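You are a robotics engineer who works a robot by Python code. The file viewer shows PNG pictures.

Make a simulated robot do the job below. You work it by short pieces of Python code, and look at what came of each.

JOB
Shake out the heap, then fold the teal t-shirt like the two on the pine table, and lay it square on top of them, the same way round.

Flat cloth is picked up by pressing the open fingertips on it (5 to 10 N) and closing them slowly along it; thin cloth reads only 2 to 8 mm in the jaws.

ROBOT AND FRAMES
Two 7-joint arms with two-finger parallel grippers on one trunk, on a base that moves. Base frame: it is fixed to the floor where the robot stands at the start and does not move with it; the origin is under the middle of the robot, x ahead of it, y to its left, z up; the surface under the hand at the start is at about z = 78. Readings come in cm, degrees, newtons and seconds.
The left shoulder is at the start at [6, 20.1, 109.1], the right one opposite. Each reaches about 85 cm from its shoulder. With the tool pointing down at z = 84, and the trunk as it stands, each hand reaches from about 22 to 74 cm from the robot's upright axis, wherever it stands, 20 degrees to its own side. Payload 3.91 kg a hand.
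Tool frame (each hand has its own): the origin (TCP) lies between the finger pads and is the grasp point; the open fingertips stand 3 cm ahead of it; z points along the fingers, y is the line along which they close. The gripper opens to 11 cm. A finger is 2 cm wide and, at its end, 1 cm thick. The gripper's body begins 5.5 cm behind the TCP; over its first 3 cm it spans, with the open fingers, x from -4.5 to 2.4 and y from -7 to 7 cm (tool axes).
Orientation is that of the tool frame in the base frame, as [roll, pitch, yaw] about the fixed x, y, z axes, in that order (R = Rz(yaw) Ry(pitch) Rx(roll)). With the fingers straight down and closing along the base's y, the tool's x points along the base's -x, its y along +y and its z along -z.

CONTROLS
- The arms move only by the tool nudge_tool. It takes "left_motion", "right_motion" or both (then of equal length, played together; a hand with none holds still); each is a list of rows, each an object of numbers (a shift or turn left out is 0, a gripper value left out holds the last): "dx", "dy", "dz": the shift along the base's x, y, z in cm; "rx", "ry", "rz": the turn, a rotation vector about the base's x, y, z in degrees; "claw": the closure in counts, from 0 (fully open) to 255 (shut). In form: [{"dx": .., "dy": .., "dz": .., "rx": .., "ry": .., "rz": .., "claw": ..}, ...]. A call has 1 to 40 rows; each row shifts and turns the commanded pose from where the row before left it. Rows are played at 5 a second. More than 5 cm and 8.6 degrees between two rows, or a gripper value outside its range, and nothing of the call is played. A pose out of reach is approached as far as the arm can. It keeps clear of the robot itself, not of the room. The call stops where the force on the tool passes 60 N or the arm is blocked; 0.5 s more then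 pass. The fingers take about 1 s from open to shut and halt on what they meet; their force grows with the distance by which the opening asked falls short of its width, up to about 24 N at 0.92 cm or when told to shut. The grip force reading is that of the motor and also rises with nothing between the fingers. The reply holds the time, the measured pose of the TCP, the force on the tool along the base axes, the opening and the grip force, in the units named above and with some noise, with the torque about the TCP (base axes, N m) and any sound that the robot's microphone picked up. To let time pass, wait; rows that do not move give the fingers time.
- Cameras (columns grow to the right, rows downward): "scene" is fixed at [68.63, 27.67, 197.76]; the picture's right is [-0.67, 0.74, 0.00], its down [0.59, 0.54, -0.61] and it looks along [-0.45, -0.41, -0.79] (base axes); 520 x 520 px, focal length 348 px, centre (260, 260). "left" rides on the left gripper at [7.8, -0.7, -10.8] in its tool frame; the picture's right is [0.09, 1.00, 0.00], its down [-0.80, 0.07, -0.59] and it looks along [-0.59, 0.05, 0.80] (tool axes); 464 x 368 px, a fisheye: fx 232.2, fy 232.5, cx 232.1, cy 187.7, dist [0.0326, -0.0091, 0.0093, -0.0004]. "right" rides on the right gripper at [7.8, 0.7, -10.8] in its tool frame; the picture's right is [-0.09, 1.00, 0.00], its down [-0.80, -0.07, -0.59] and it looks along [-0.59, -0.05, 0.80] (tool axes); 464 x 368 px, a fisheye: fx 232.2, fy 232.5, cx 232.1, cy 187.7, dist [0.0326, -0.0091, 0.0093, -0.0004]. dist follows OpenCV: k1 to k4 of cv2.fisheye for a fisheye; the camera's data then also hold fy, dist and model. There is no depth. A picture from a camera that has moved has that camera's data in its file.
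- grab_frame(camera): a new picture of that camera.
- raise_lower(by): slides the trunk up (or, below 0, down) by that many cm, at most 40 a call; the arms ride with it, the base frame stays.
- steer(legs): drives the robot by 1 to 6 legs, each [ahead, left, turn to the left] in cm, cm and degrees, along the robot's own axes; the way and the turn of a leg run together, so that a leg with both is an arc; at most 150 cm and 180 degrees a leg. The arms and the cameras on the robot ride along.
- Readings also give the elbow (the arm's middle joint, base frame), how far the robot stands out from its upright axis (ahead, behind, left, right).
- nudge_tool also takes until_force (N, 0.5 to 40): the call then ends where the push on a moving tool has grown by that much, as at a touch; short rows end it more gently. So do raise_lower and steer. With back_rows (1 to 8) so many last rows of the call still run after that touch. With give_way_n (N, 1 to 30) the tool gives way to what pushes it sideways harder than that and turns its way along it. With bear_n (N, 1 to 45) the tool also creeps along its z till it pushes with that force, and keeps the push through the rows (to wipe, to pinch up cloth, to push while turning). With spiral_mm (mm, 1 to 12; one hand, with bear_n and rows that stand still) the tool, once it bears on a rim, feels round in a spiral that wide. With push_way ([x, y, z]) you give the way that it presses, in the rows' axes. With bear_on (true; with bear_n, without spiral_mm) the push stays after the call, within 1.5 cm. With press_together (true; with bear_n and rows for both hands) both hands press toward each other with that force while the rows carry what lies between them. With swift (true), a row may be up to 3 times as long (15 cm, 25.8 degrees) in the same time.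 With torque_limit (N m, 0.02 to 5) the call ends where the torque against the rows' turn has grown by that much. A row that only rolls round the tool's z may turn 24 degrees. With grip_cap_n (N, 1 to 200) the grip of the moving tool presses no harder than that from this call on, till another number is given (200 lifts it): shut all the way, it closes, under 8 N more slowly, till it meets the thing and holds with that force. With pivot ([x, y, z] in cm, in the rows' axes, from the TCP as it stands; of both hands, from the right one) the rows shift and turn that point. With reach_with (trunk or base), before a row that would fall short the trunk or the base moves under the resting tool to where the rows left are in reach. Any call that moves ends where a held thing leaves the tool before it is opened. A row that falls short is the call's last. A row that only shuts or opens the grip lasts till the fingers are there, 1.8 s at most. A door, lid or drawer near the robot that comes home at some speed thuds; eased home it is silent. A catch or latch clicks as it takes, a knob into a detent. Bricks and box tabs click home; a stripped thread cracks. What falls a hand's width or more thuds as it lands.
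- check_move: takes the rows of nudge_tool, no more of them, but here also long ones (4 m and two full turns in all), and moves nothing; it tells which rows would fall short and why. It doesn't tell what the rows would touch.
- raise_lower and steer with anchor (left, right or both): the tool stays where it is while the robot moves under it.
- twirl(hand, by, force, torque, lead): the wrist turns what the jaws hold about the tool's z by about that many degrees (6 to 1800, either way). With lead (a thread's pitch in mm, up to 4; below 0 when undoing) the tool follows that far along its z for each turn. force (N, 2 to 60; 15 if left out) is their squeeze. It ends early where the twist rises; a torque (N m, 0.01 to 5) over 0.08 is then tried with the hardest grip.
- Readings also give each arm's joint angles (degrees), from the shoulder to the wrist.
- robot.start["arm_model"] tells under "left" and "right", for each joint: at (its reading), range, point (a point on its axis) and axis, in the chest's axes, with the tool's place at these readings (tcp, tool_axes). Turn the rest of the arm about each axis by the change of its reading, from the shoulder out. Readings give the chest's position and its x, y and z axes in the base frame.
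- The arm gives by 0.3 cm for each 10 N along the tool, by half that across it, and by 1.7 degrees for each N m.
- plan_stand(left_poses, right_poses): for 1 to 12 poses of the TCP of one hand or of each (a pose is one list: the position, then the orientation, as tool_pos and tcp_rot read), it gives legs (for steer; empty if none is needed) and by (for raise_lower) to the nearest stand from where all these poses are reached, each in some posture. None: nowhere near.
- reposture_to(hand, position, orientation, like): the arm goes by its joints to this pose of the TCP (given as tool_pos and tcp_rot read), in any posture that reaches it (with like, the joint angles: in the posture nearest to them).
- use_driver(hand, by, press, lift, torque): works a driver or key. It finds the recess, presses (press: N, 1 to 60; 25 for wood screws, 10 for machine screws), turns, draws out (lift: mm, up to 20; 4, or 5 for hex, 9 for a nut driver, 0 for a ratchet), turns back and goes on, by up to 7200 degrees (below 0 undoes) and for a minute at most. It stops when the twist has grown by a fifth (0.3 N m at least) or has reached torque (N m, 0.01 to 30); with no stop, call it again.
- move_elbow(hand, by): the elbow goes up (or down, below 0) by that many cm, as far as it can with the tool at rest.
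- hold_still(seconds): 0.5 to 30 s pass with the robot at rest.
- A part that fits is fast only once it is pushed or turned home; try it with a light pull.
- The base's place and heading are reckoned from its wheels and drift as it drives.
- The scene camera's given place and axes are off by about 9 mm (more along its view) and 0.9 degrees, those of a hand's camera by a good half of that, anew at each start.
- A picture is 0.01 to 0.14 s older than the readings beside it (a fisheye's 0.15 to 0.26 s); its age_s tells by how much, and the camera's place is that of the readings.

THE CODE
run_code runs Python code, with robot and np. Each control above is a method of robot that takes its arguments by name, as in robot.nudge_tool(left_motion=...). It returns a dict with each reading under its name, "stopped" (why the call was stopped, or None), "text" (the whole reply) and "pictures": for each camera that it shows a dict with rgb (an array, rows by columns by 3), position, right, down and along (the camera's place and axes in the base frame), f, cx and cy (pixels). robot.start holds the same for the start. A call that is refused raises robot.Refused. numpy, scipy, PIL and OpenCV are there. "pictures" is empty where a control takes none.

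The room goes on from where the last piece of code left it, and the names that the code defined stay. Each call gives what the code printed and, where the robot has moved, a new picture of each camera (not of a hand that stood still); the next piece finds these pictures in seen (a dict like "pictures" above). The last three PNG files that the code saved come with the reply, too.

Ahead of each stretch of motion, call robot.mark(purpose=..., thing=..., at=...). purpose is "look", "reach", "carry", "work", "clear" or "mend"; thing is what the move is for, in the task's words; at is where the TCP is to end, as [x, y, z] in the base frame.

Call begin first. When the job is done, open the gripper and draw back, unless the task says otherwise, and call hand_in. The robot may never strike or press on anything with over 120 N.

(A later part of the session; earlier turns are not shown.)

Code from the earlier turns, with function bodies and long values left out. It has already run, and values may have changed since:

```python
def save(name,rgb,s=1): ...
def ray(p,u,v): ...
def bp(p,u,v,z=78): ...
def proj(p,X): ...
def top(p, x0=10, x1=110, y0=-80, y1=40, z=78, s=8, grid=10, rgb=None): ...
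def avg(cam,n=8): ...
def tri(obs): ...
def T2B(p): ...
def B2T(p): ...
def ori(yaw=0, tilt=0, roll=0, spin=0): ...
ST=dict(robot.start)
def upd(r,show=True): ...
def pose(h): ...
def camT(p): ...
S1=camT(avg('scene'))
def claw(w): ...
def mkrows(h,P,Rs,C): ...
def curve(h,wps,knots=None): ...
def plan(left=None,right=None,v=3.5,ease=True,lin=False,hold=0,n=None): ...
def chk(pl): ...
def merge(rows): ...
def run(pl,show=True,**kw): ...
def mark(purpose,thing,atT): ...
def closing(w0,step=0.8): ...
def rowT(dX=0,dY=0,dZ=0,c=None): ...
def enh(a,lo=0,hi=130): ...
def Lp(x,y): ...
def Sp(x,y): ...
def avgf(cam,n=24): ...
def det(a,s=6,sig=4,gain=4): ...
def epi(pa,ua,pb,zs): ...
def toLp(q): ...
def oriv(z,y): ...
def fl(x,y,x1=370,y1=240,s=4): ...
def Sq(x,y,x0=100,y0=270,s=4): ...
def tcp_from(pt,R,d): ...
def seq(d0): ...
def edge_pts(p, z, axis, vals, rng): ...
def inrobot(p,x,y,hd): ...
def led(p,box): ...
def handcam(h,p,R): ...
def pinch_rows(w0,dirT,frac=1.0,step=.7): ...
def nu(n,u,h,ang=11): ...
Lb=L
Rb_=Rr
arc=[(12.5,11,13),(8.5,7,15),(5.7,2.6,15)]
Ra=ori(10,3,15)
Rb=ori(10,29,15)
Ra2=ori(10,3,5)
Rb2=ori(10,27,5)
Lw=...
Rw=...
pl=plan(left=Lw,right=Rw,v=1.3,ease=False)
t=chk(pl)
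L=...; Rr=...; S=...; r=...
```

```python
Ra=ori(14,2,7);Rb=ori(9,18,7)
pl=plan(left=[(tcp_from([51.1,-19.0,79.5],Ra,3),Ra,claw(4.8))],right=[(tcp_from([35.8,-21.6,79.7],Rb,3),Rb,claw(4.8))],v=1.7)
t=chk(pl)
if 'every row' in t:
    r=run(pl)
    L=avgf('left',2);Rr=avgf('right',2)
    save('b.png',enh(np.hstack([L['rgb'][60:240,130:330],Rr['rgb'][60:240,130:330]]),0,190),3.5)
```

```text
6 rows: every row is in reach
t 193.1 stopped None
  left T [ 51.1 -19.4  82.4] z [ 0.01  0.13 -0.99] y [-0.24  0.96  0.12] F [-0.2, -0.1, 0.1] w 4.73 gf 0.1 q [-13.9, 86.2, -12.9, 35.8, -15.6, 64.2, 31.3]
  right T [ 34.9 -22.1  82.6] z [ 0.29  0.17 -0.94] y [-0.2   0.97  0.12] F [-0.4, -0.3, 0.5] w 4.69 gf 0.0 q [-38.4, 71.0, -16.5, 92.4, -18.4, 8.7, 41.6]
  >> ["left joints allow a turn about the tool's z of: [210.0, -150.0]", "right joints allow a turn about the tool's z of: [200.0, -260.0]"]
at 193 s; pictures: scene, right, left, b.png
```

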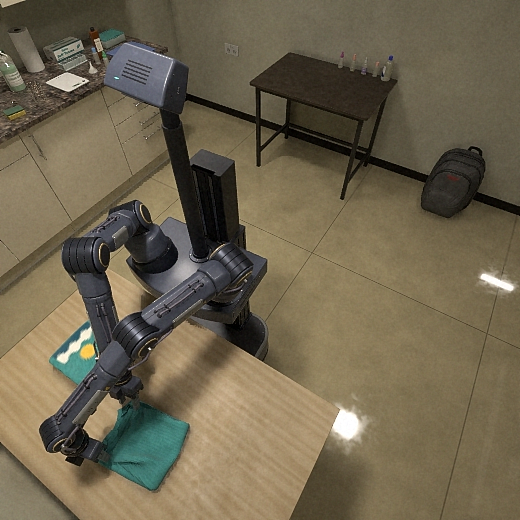

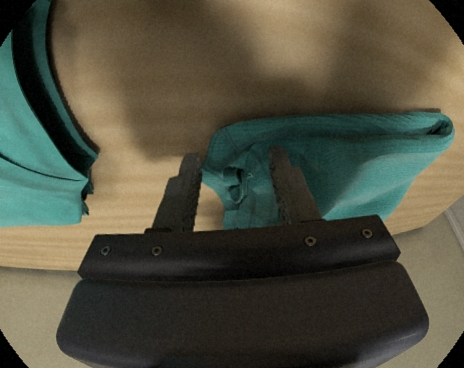

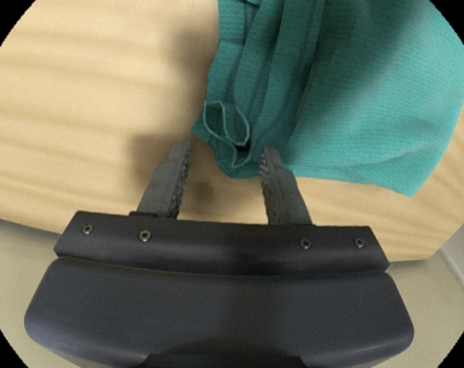

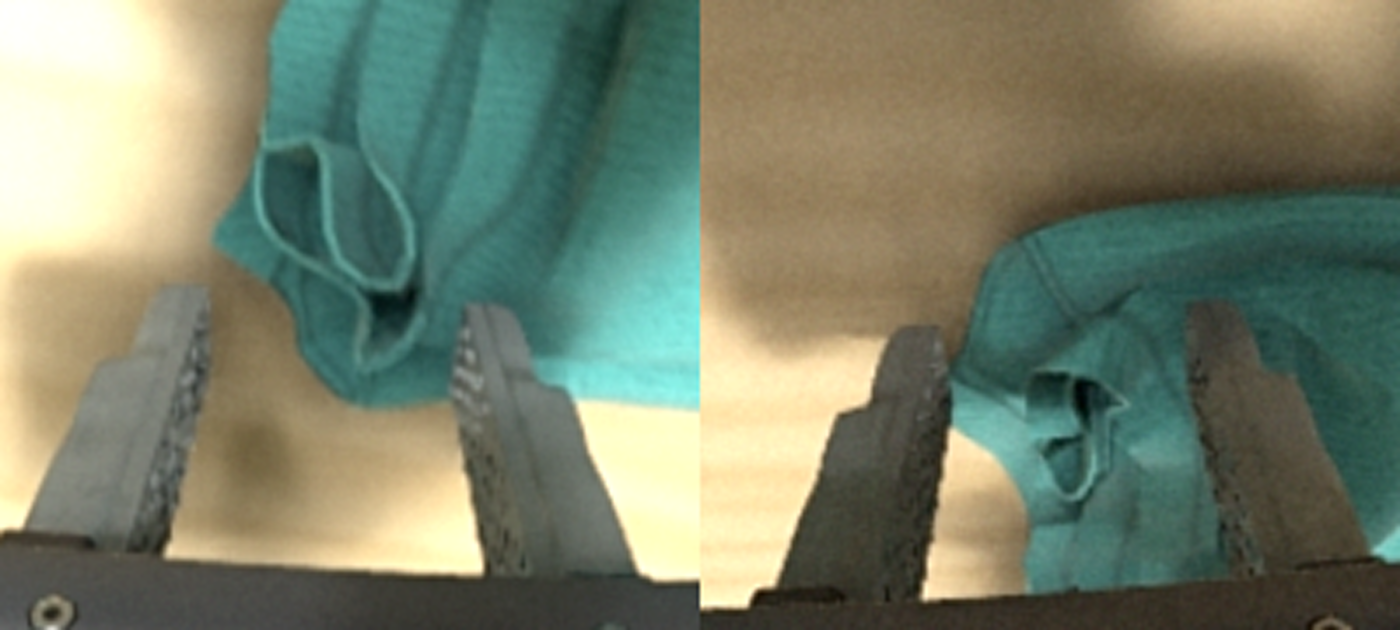

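```python
rl=[rowT(-.3,-.1,-.2,claw(4.8)),rowT(-.3,-.1,-.2,claw(4.8))]+[dict(claw=claw(4.8))]*5+pinch_rows(4.8,[-.24,.97,-.08],.7,.6)+[dict(claw=255)]*2
rr=[rowT(0,0,-.2,claw(4.8)),rowT(0,0,-.2,claw(4.8))]+[dict(claw=claw(4.8))]*5+pinch_rows(4.8,[-.16,.99,-.08],.7,.6)+[dict(claw=255)]*2
r=run({'left_motion':rl,'right_motion':rr},bear_n=8)
L=avgf('left',2);Rr=avgf('right',2)
save('b.png',enh(np.hstack([L['rgb'][60:240,130:330],Rr['rgb'][60:240,130:330]]),0,190),3.5)
```

```text
t 198.6 stopped None
  left T [ 50.2 -18.1  81.6] z [ 0.    0.13 -0.99] y [-0.24  0.96  0.12] F [0.1, -1.7, 7.5] w 0.44 gf 23.7 q [-13.0, 84.8, -13.1, 40.0, -15.9, 61.2, 30.6]
  right T [ 35.  -20.5  81.6] z [ 0.29  0.17 -0.94] y [-0.19  0.97  0.11] F [0.7, -0.9, 7.8] w 0.43 gf 23.5 q [-39.6, 73.8, -16.5, 89.0, -17.4, 9.9, 42.5]
  >> ["left joints allow a turn about the tool's z of: [210.0, -150.0]", "right joints allow a turn about the tool's z of: [200.0, -260.0]"]
at 199 s; pictures: scene, right, left, b.png
```

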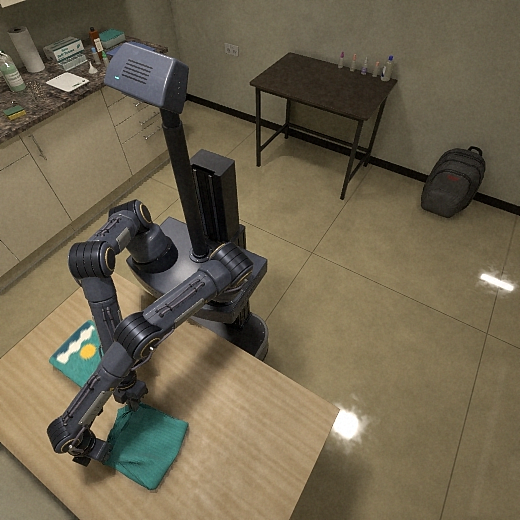

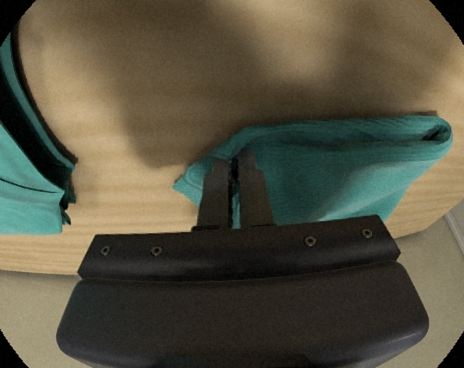

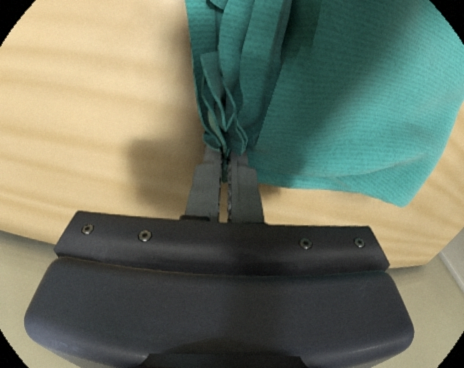

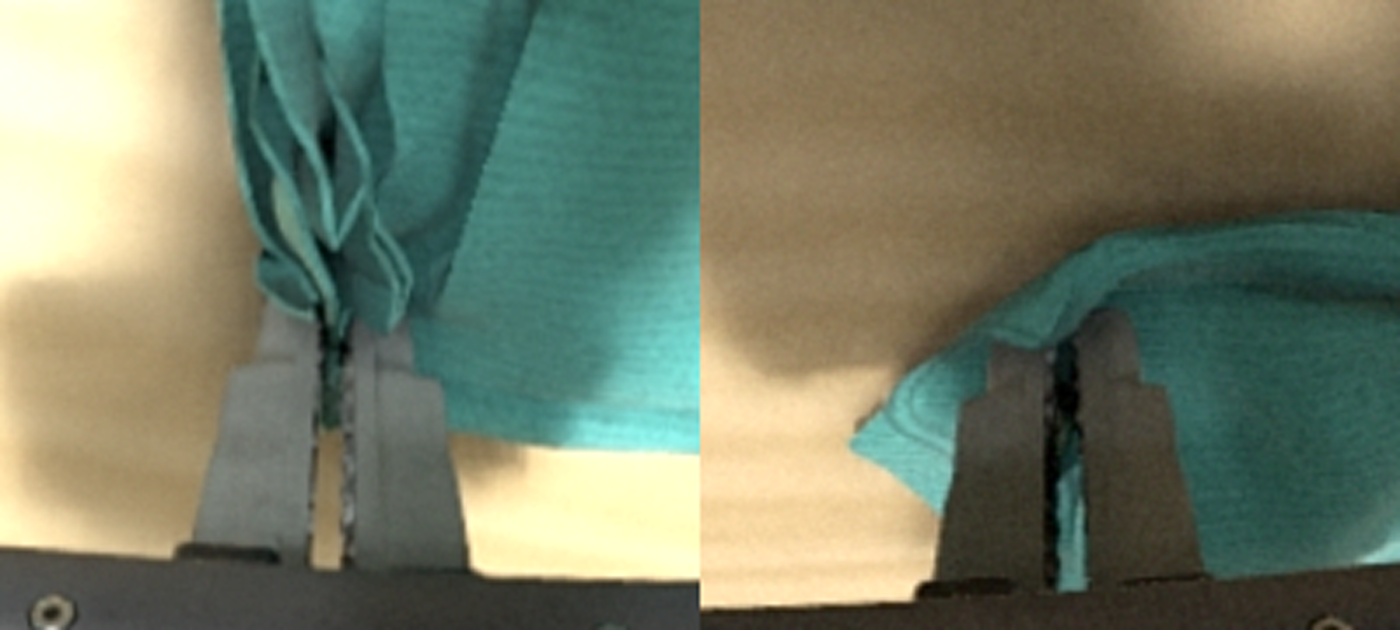

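```python
pL,RL_=pose('left');pR,RR_=pose('right')
pl=plan(left=[(pL+[0,.3,7],RL_,255)],right=[(pR+[0,.3,7],RR_,255)],v=1.8)
t=chk(pl)
if 'every row' in t:
    mark('carry','folded teal t-shirt',[23,-36,86])
    r=run(pl)
    L=avgf('left',2);Rr=avgf('right',2);S=avgf('scene',3)
    save('b.png',enh(np.hstack([L['rgb'][0:240,110:380],Rr['rgb'][0:240,130:400]]),0,190),2.6)
```

```text
6 rows: every row is in reach
t 200.5 stopped None
  left T [ 50.1 -17.6  88.2] z [ 0.    0.13 -0.99] y [-0.24  0.96  0.12] F [-0.4, -0.1, -0.2] w 0.4 gf 24.2 q [-15.2, 76.6, -13.1, 44.9, -15.6, 65.0, 30.0]
  right T [ 34.9 -20.2  88.3] z [ 0.29  0.16 -0.94] y [-0.19  0.97  0.11] F [-0.3, 0.2, 0.0] w 0.4 gf 24.0 q [-41.4, 64.4, -15.2, 91.7, -17.0, 17.4, 41.1]
  >> ["left joints allow a turn about the tool's z of: [210.0, -150.0]", "right joints allow a turn about the tool's z of: [190.0, -250.0]"]
at 200 s; pictures: scene, right, left, b.png
```

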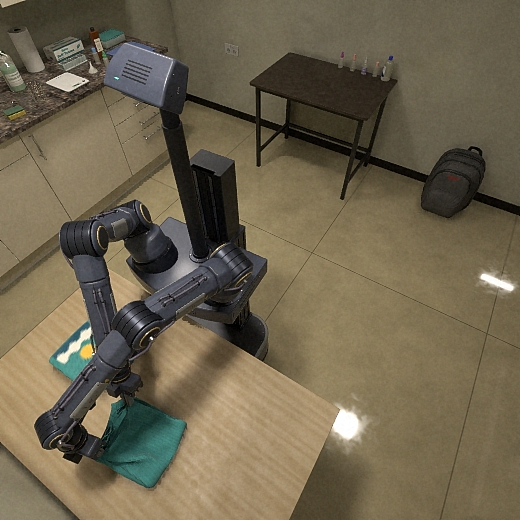

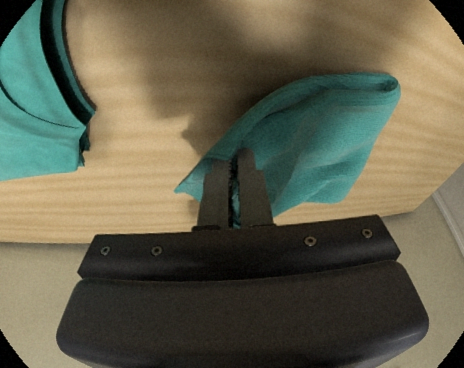

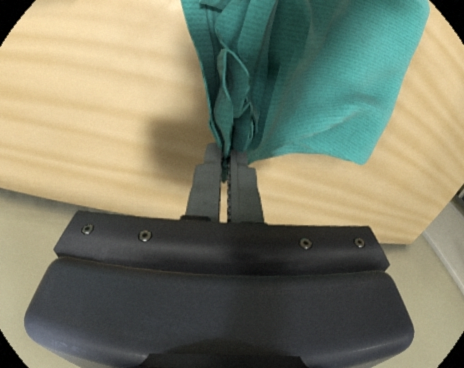

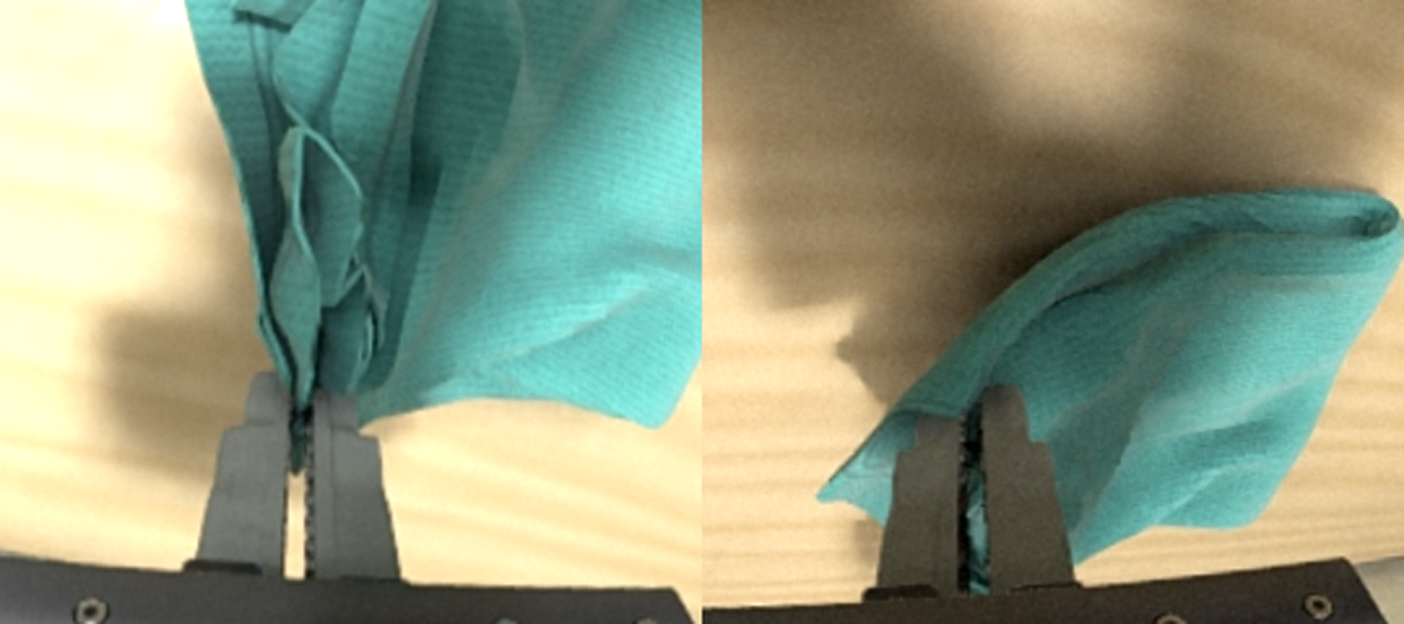

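```python
save('c.png',np.hstack([top(Rr,15,45,-50,-25,z=82,s=20,grid=5),top(S1,15,45,-50,-25,z=82,s=20,grid=5)]))
def two(c,ang,ro,pitch=(2,20),d=14.55,yl=4,yr=-1):
    a=np.radians(ang);n=np.array([np.cos(a),np.sin(a),0])
    Ra=ori(ang+yl,pitch[0],ro);Rb=ori(ang+yr,pitch[1],ro)
    return (tcp_from(np.array(c)+n*d/2,Ra,3),Ra,255),(tcp_from(np.array(c)-n*d/2+[0,0,.2],Rb,3),Rb,255)
W=[two([42.5,-15.5,95],9,4),two([41,-17,103.5],8,0,(5,24)),two([36,-34,105.5],4,0,(10,28)),two([31.2,-55.3,104],1,0,(16,32))]
pl=plan(left=[w[0] for w in W],right=[w[1] for w in W],v=2.4,hold=3)
t=chk(pl)
```

```text
30 rows: every row is in reach
at 200 s; pictures: scene, c.png
```

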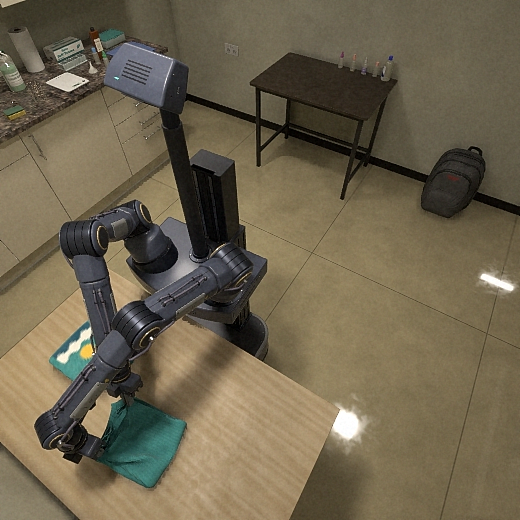

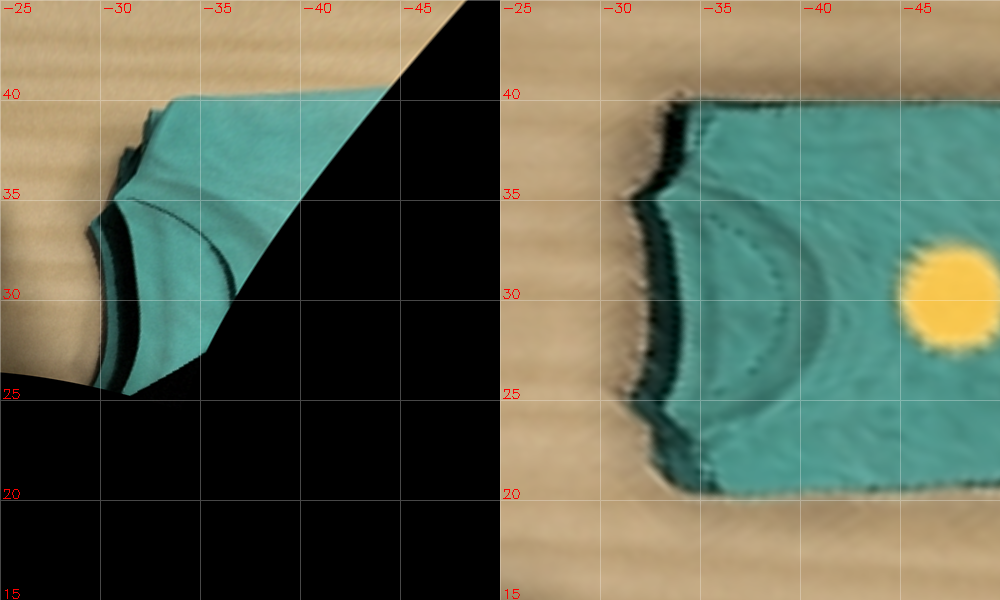

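```python
W[-1]=two([30.7,-55.3,104],1,0,(16,32))
pl=plan(left=[w[0] for w in W],right=[w[1] for w in W],v=2.4,hold=4)
t=chk(pl)
if 'every row' in t:
    mark('carry','folded teal t-shirt',[23,-36,86])
    r=run(pl)
    L=avgf('left',3);Rr=avgf('right',3);S=avgf('scene',3)
    save('a.png',enh(S['rgb'][260:420,10:180],10,190),6)
```

```text
31 rows: every row is in reach
t 207.5 stopped None
  left T [ 37.1 -55.3 106.8] z [ 0.28  0.02 -0.96] y [-0.09  1.   -0.  ] F [-0.3, -0.3, -0.3] w 0.4 gf 24.2 q [-54.6, 77.4, -9.7, 32.1, -16.3, 77.0, 56.2]
  right T [ 21.9 -55.5 106.6] z [ 0.53  0.01 -0.85] y [0.   1.   0.01] F [-0.2, -0.3, 0.3] w 0.4 gf 23.9 q [-62.5, -19.8, -56.2, 140.3, -71.3, 38.3, 54.7]
  >> ["left joints allow a turn about the tool's z of: [230.0, -120.0]", "right joints allow a turn about the tool's z of: [130.0, -230.0]"]
at 208 s; pictures: scene, right, left, a.png
```

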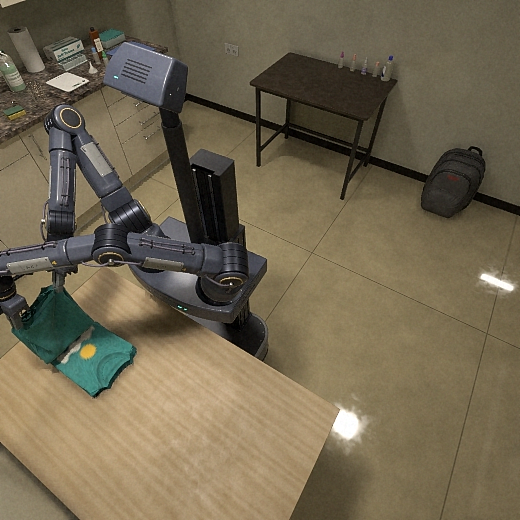

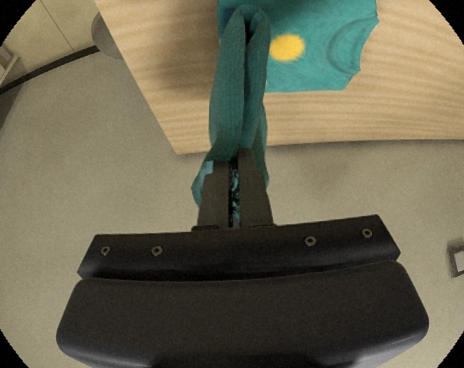

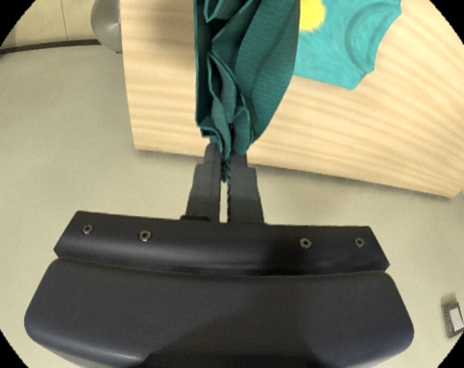

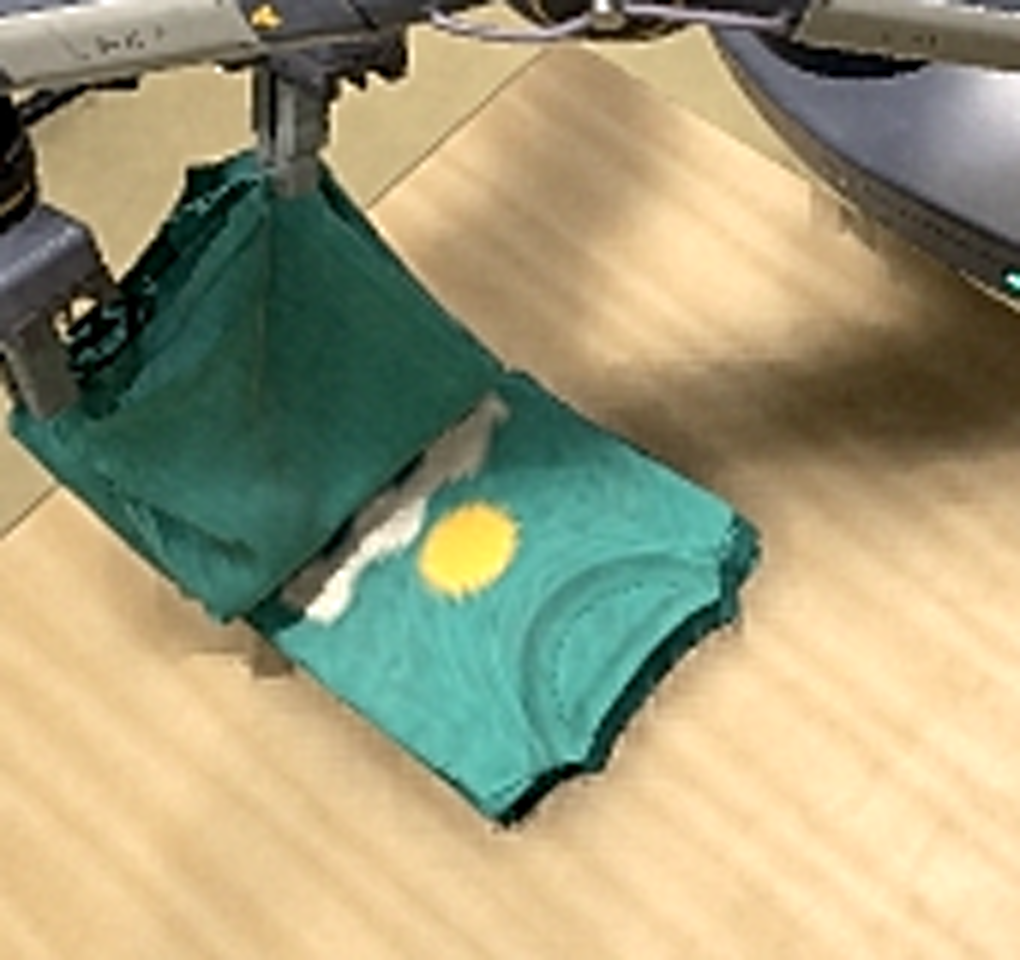

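```python
L=avgf('left',6);Rr=avgf('right',6);S=avgf('scene',6)
def sp(x,y): return (10+(x+.5)/6-.5,260+(y+.5)/6-.5)
print('near bottom',tri([(S,*sp(505,372)),(Rr,248,6)]))
for Y in(-55,-56,-57):
    o=S['position'];print(Y,[(o+ray(S,*sp(*q))*(Y-o[1])/ray(S,*sp(*q))[1]).round(1) for q in[(505,372),(228,622)]])
print('fingertips by scene',[ (proj(S,pose(h)[0]+3*pose(h)[1][:,2])[0]-[10,260]+.5)*6 for h in('left','right')])
save('a.png',np.hstack([top(p,18,46,-62,-26,z=82,s=12,grid=5) for p in (L,Rr,S)]))
save('b.png',enh(Rr['rgb'][0:120,190:400],0,190),5)
```

```text
near bottom (array([ 21.7, -52.3,  85.4]), [0.13, 0.13])
-55 [array([ 21. , -55. ,  81.5]), array([ 40.4, -55. ,  83.1])]
-56 [array([ 20.8, -56. ,  80.1]), array([ 40.4, -56. ,  81.7])]
-57 [array([ 20.6, -57. ,  78.8]), array([ 40.4, -57. ,  80.3])]
fingertips by scene [array([ 60.73612928, 421.35593994]), array([300.85960334, 203.43438229])]
at 208 s; pictures: a.png, b.png
```

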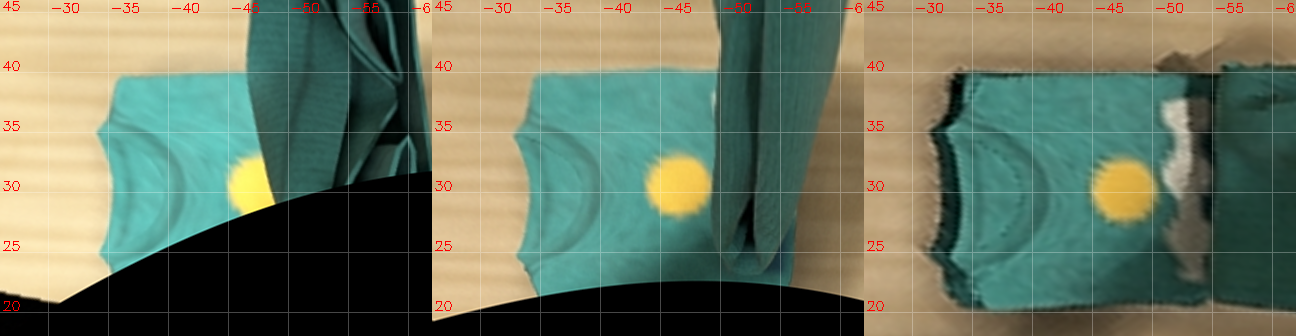

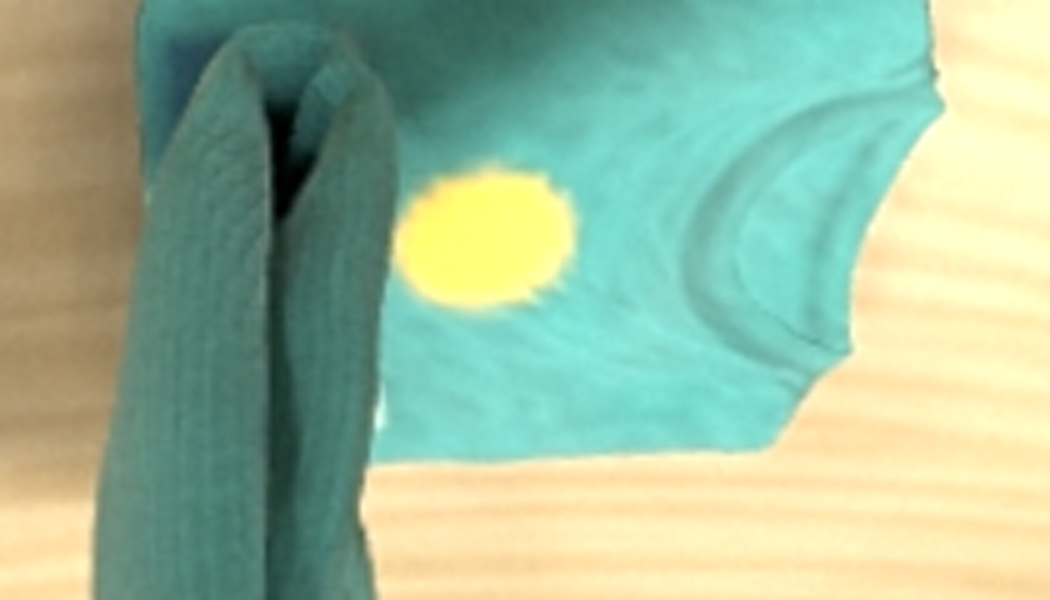

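```python
W=[two([30.4,-58.3,102.2],1,3,(20,33)),two([30.4,-57,100.6],1,2,(19,33)),two([30.4,-52.5,99.7],1,-3,(16,31)),two([30.4,-47.5,97.2],1,-10,(12,29)),two([30.4,-43.5,93.8],1,-16,(9,27))]
pl=plan(left=[w[0] for w in W],right=[w[1] for w in W],v=1.5)
t=chk(pl)
if 'every row' in t:
    r=run(pl)
    L=avgf('left',3);Rr=avgf('right',3);S=avgf('scene',3)
    save('a.png',enh(S['rgb'][280:420,20:180],10,190),6)
    save('b.png',np.hstack([top(p,18,46,-62,-26,z=83,s=12,grid=5) for p in (L,Rr,S)]))
```

```text
17 rows: every row is in reach
t 212.6 stopped None
  left T [ 37.1 -42.5  96.7] z [ 0.18 -0.26 -0.95] y [-0.03  0.96 -0.27] F [-0.3, -0.3, -0.2] w 0.39 gf 23.9 q [-35.7, 59.9, -1.9, 78.2, -12.2, 36.9, 43.2]
  right T [ 21.8 -42.7  96.6] z [ 0.44 -0.28 -0.86] y [ 0.12  0.96 -0.25] F [-0.2, -0.3, 0.8] w 0.4 gf 23.9 q [-69.4, 43.6, -44.1, 136.4, -66.3, 18.4, 101.4]
  >> ["left joints allow a turn about the tool's z of: [240.0, -160.0]", "right joints allow a turn about the tool's z of: [200.0, -280.0]"]
at 213 s; pictures: scene, right, left, a.png, b.png
```

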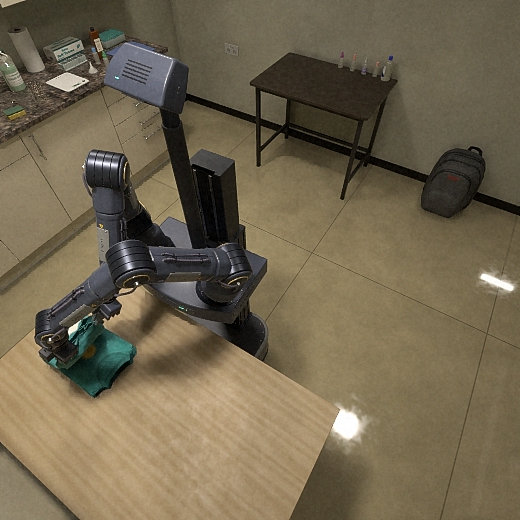

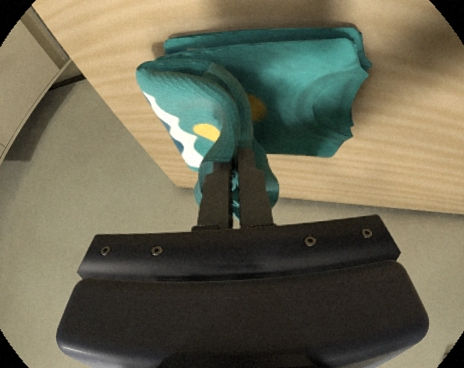

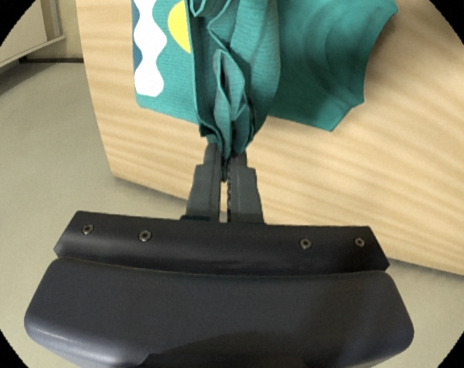

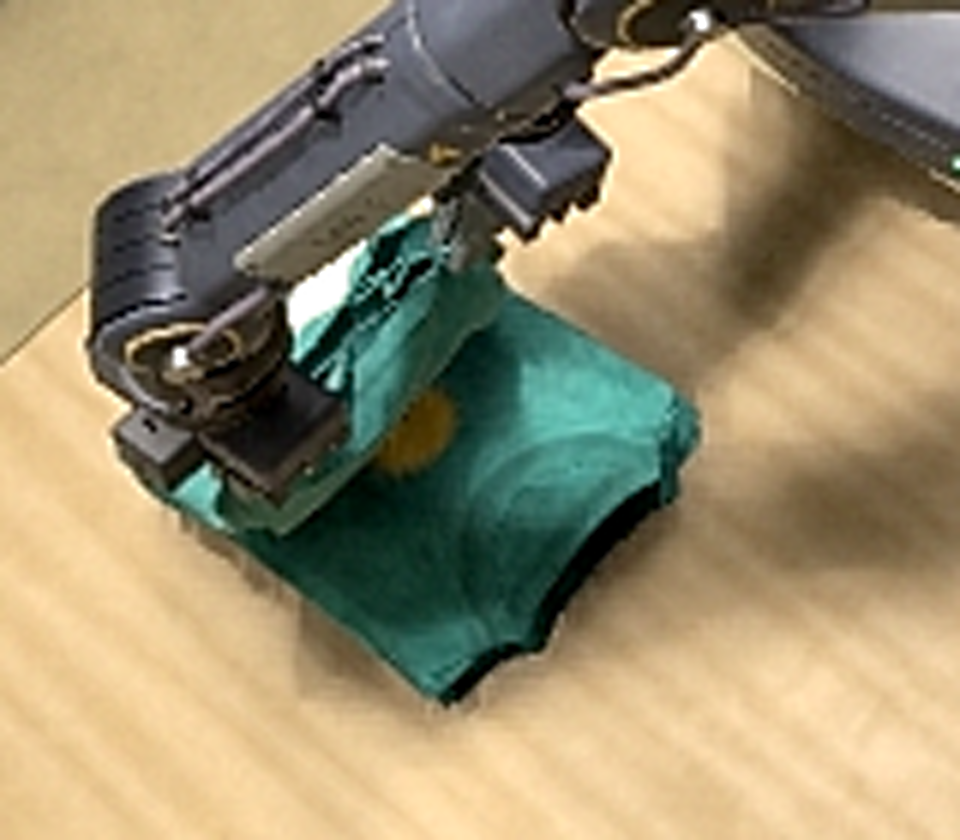

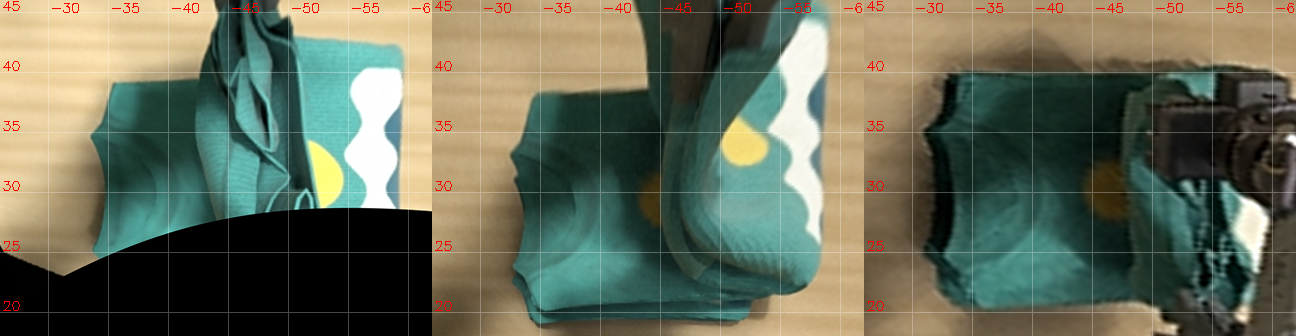

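```python
W=[two([30.4,-40.3,89.8],1,-22,(7,25)),two([30.4,-38,86.2],1,-28,(5,23)),two([30.4,-36.9,83.8],1,-33,(4,22))]
pl=plan(left=[w[0] for w in W],right=[w[1] for w in W],v=1.5)
t=chk(pl)
if 'every row' in t:
    r=run(pl)
    L=avgf('left',3);Rr=avgf('right',3);S=avgf('scene',3)
    save('a.png',enh(S['rgb'][290:420,30:180],10,190),7)
    save('b.png',np.hstack([top(p,18,46,-62,-26,z=84,s=12,grid=5) for p in (L,Rr,S)]))
```

```text
11 rows: every row is in reach
t 215.6 stopped None
  left T [ 37.3 -35.1  86.3] z [ 0.11 -0.54 -0.83] y [-0.04  0.84 -0.55] F [0.1, -0.4, 0.6] w 0.39 gf 24.1 q [-4.0, 67.1, 16.5, 86.9, -9.1, 20.0, 18.5]
  right T [ 22.2 -35.3  86.3] z [ 0.31 -0.54 -0.78] y [ 0.21  0.84 -0.5 ] F [-0.6, -0.5, 1.6] w 0.4 gf 23.5 q [-61.4, 71.3, -23.6, 112.1, -45.4, 38.7, 99.2]
  >> ["left joints allow a turn about the tool's z of: [230.0, -200.0]", "right joints allow a turn about the tool's z of: [130.0, -290.0]"]
at 216 s; pictures: scene, right, left, a.png, b.png
```

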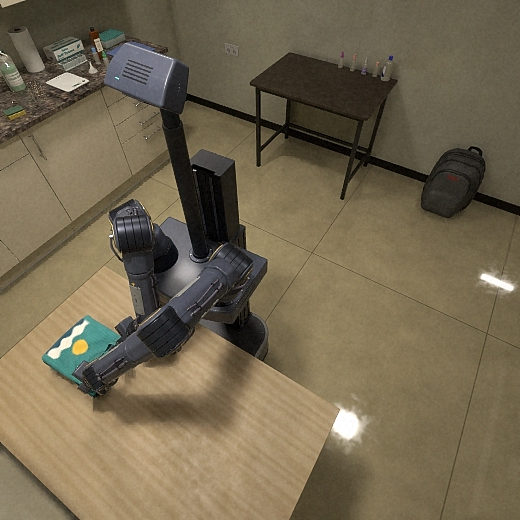

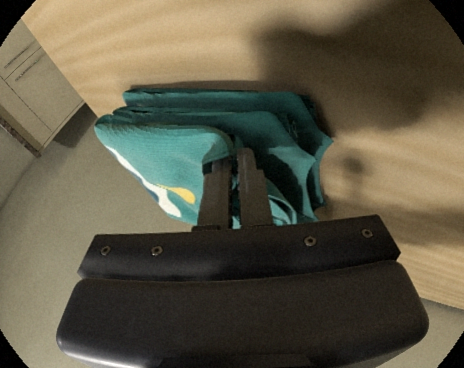

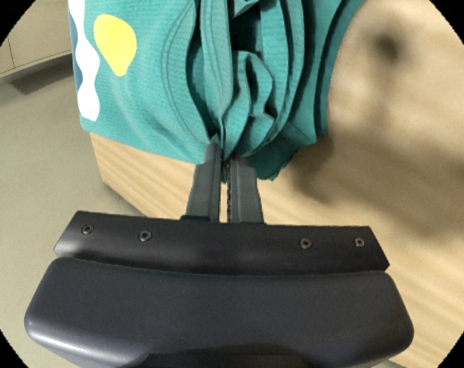

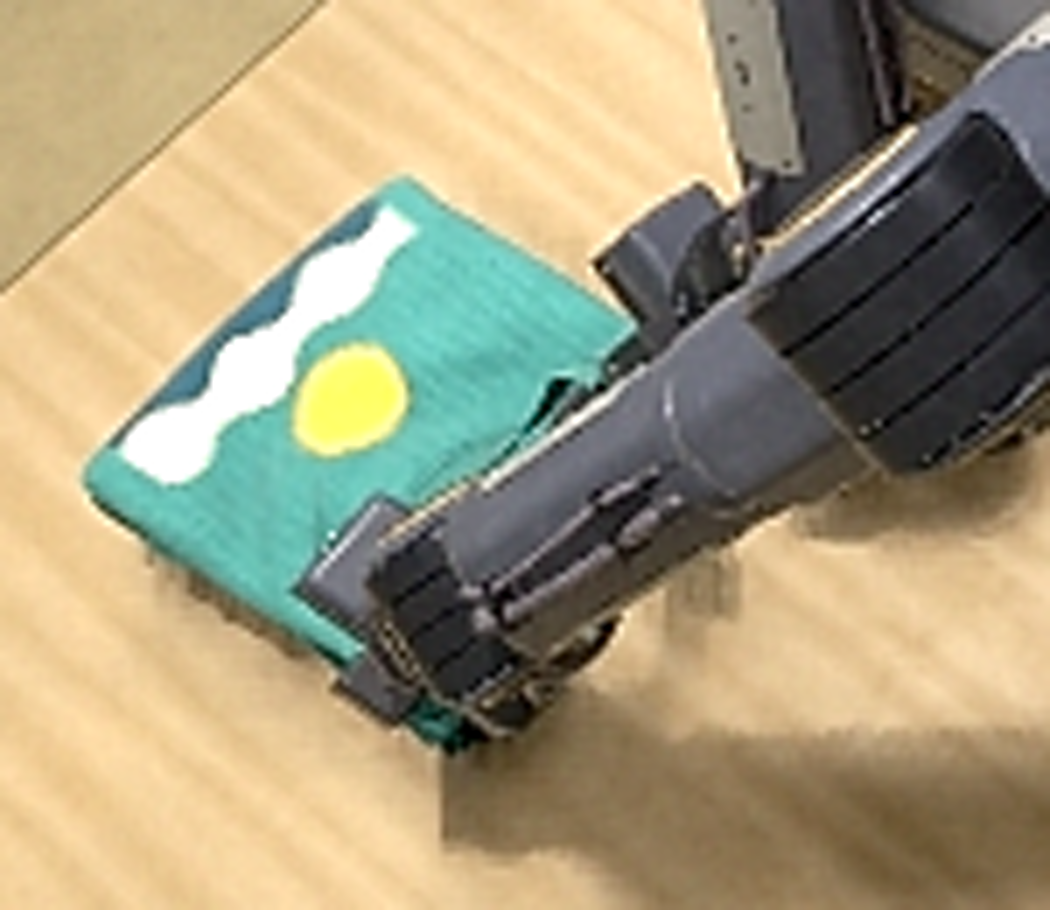

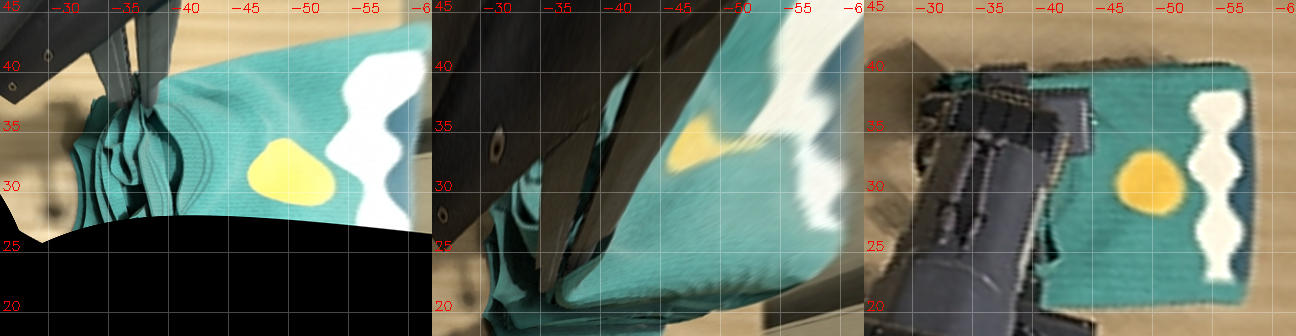

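```python
print('sun',tri([(L,114,44),(S,30+351/7-.5,290+400/7-.5)]))
def twoc(c,ang,ro,pitch,w,d=14.55):
    a,b=two(c,ang,ro,pitch,d);return (a[0],a[1],claw(w)),(b[0],b[1],claw(w))
W=[twoc([30.4,-35,84.2],1,-33,(4,22),2.4),twoc([30.4,-31.8,84.8],1,-30,(4,22),2.4),twoc([30.4,-27.5,89],1,-18,(4,22),3.5),twoc([30.6,-26,94],1,-8,(4,22),4,16)]
pl=plan(left=[w[0] for w in W],right=[w[1] for w in W],v=1.6)
for k in pl: pl[k]=[dict(claw=claw(2.4))]+[dict(x,claw=min(x['claw'],claw(2.4))) for x in pl[k]]
t=chk(pl)
if 'every row' in t:
    mark('clear','folded teal t-shirt on the stack',W[-1][1][0])
    r=run(pl)
    L=avgf('left',4);Rr=avgf('right',4);S=avgf('scene',4)
    save('a.png',enh(S['rgb'][290:420,30:180],10,190),7)
    save('b.png',np.hstack([top(p,16,46,-62,-26,z=84.5,s=12,grid=5) for p in (L,Rr,S)]))
    save('c.png',np.hstack([L['rgb'][0:220,40:280],Rr['rgb'][0:220,40:280]]),2.8)
```

```text
sun (array([ 31.1, -49.2,  84.6]), [0.4, 0.4])
14 rows: every row is in reach
t 223.9 stopped None
  left T [ 38.4 -25.5  96.9] z [ 0.08 -0.13 -0.99] y [-0.08  0.99 -0.14] F [-0.3, -0.1, -0.1] w 3.99 gf 0.2 q [-18.9, 49.9, -0.2, 85.3, -17.7, 46.1, 32.4]
  right T [ 21.5 -25.7  97. ] z [ 0.37 -0.14 -0.92] y [ 0.05  0.99 -0.13] F [-0.7, -0.6, 0.6] w 4.0 gf 0.0 q [-62.0, 46.9, -15.3, 114.9, -43.7, 36.1, 90.2]
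  >> ["left joints allow a turn about the tool's z of: [230.0, -170.0]", "right joints allow a turn about the tool's z of: [140.0, -280.0]"]
at 224 s; pictures: scene, right, left, a.png, b.png, c.png
```

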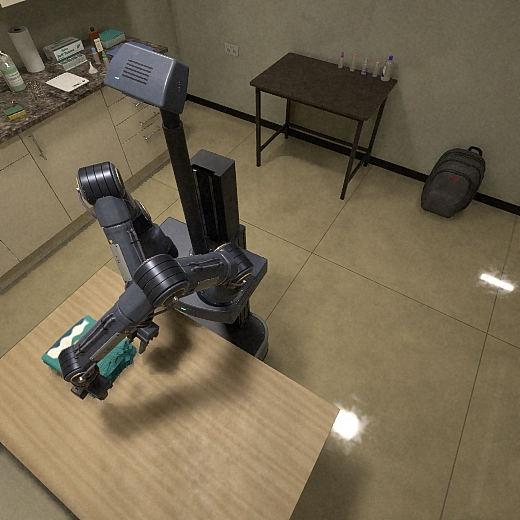

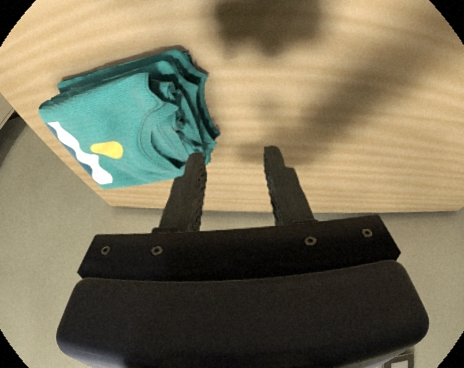

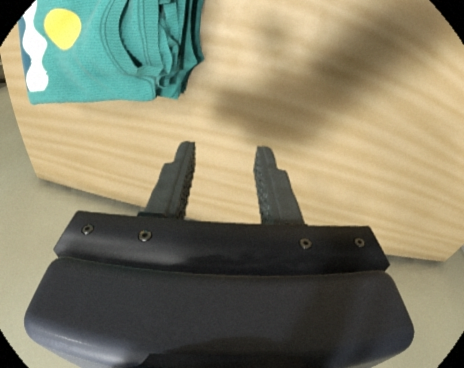

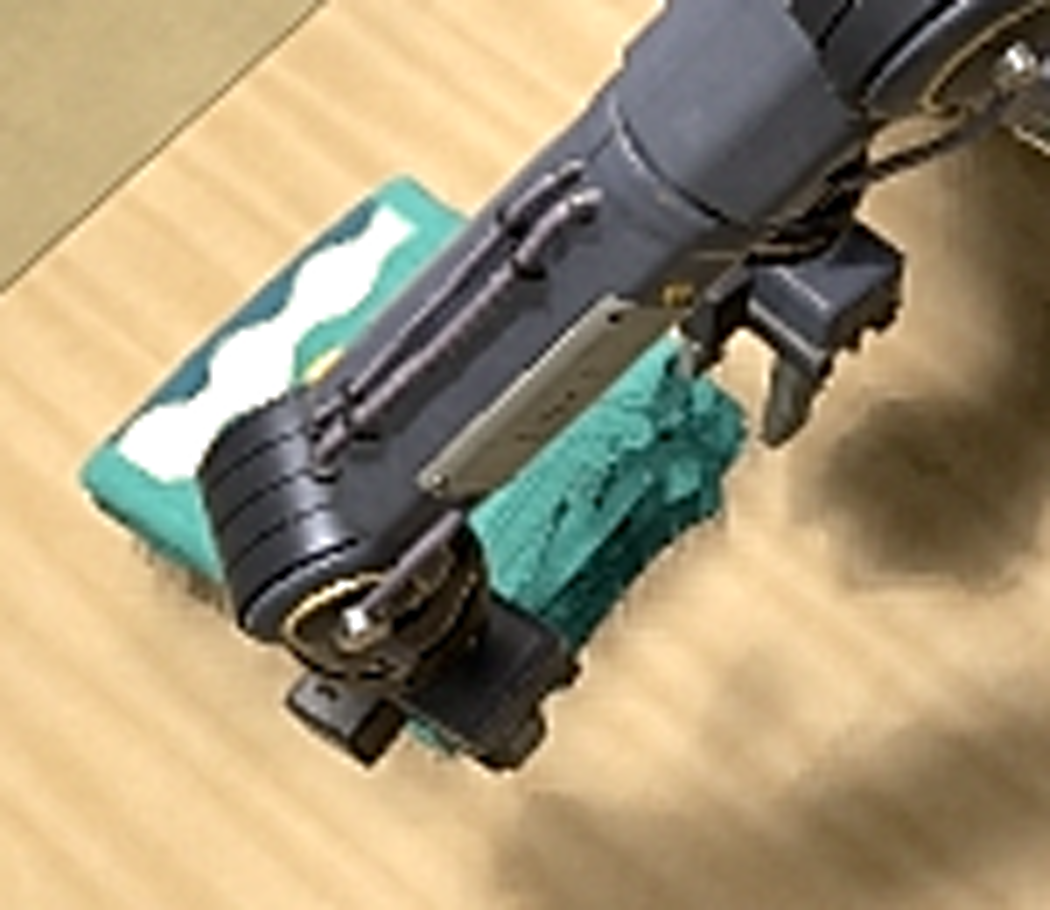

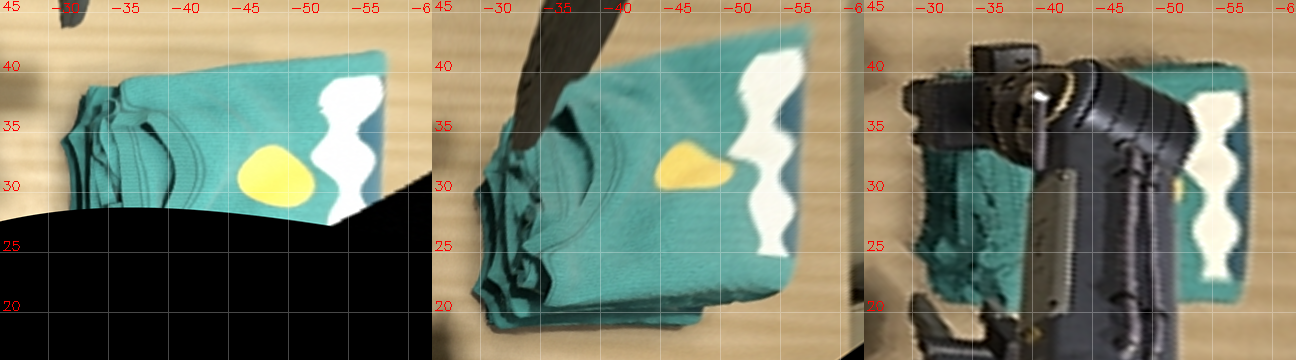

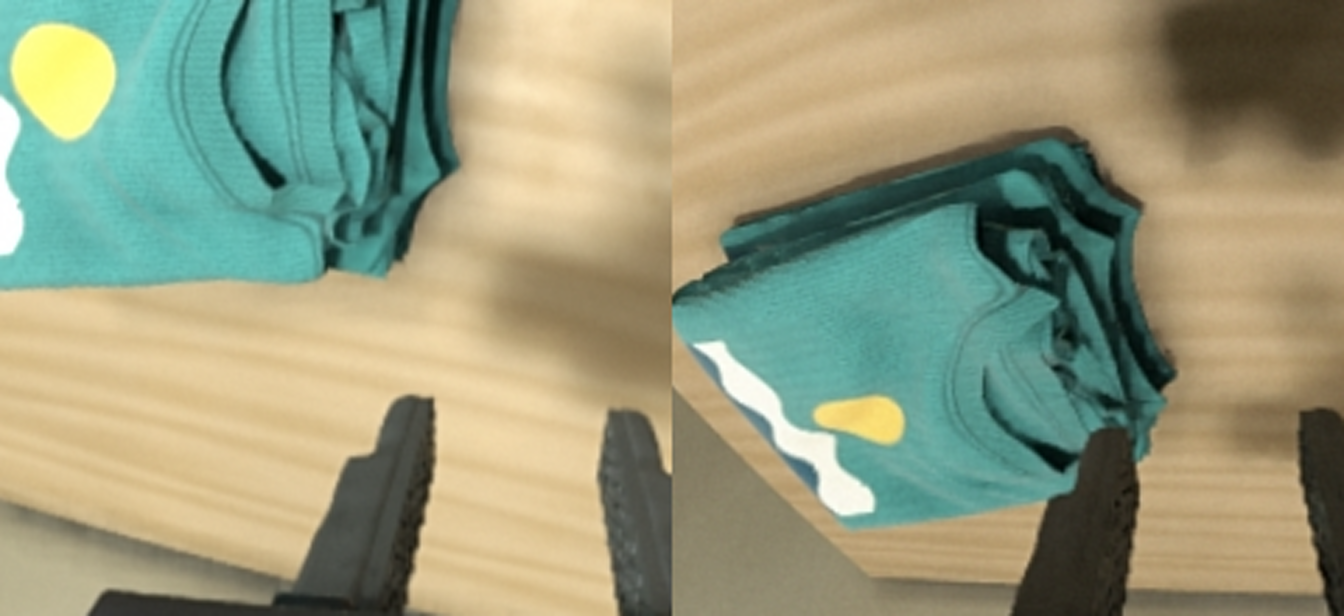

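```python
pl=plan(left=[([33,-4,106],ori(3,3,0),0)],right=[([17,-30,104],ori(0,20,-3),claw(8)),([13,-42,108],ori(0,18,0),0)],v=3)
t=chk(pl)
if 'every row' in t:
    mark('clear','folded teal t-shirt on the stack',[13,-42,108])
    r=run(pl)
    L=avgf('left',6);Rr=avgf('right',6);S=avgf('scene',12)
    save('a.png',np.hstack([enh(q['rgb'][305:410,30:150],10,200) for q in (S1,S)]),6)
    save('b.png',np.hstack([top(S1,15,46,-63,-27,z=82,s=17,grid=5),top(S,15,46,-63,-27,z=85,s=17,grid=5)]))
    save('c.png',Rr['rgb'][40:240,80:380],4)
```

```text
10 rows: every row is in reach
t 226.4 stopped None
  left T [ 33.1  -4.  106. ] z [ 0.05  0.01 -1.  ] y [-0.05  1.    0.01] F [0.0, -0.2, -0.1] w 10.75 gf 0.1 q [-5.2, 25.5, -5.1, 95.0, -21.6, 58.4, 11.6]
  right T [ 13.  -42.1 108. ] z [ 0.31  0.   -0.95] y [0. 1. 0.] F [-0.4, -0.2, 0.4] w 11.0 gf 0.0 q [-57.4, -5.6, -15.4, 140.3, -38.2, 51.3, 67.8]
  >> ["left joints allow a turn about the tool's z of: [200.0, -220.0]", "right joints allow a turn about the tool's z of: [100.0, -240.0]"]
at 226 s; pictures: scene, right, left, a.png, b.png, c.png
```

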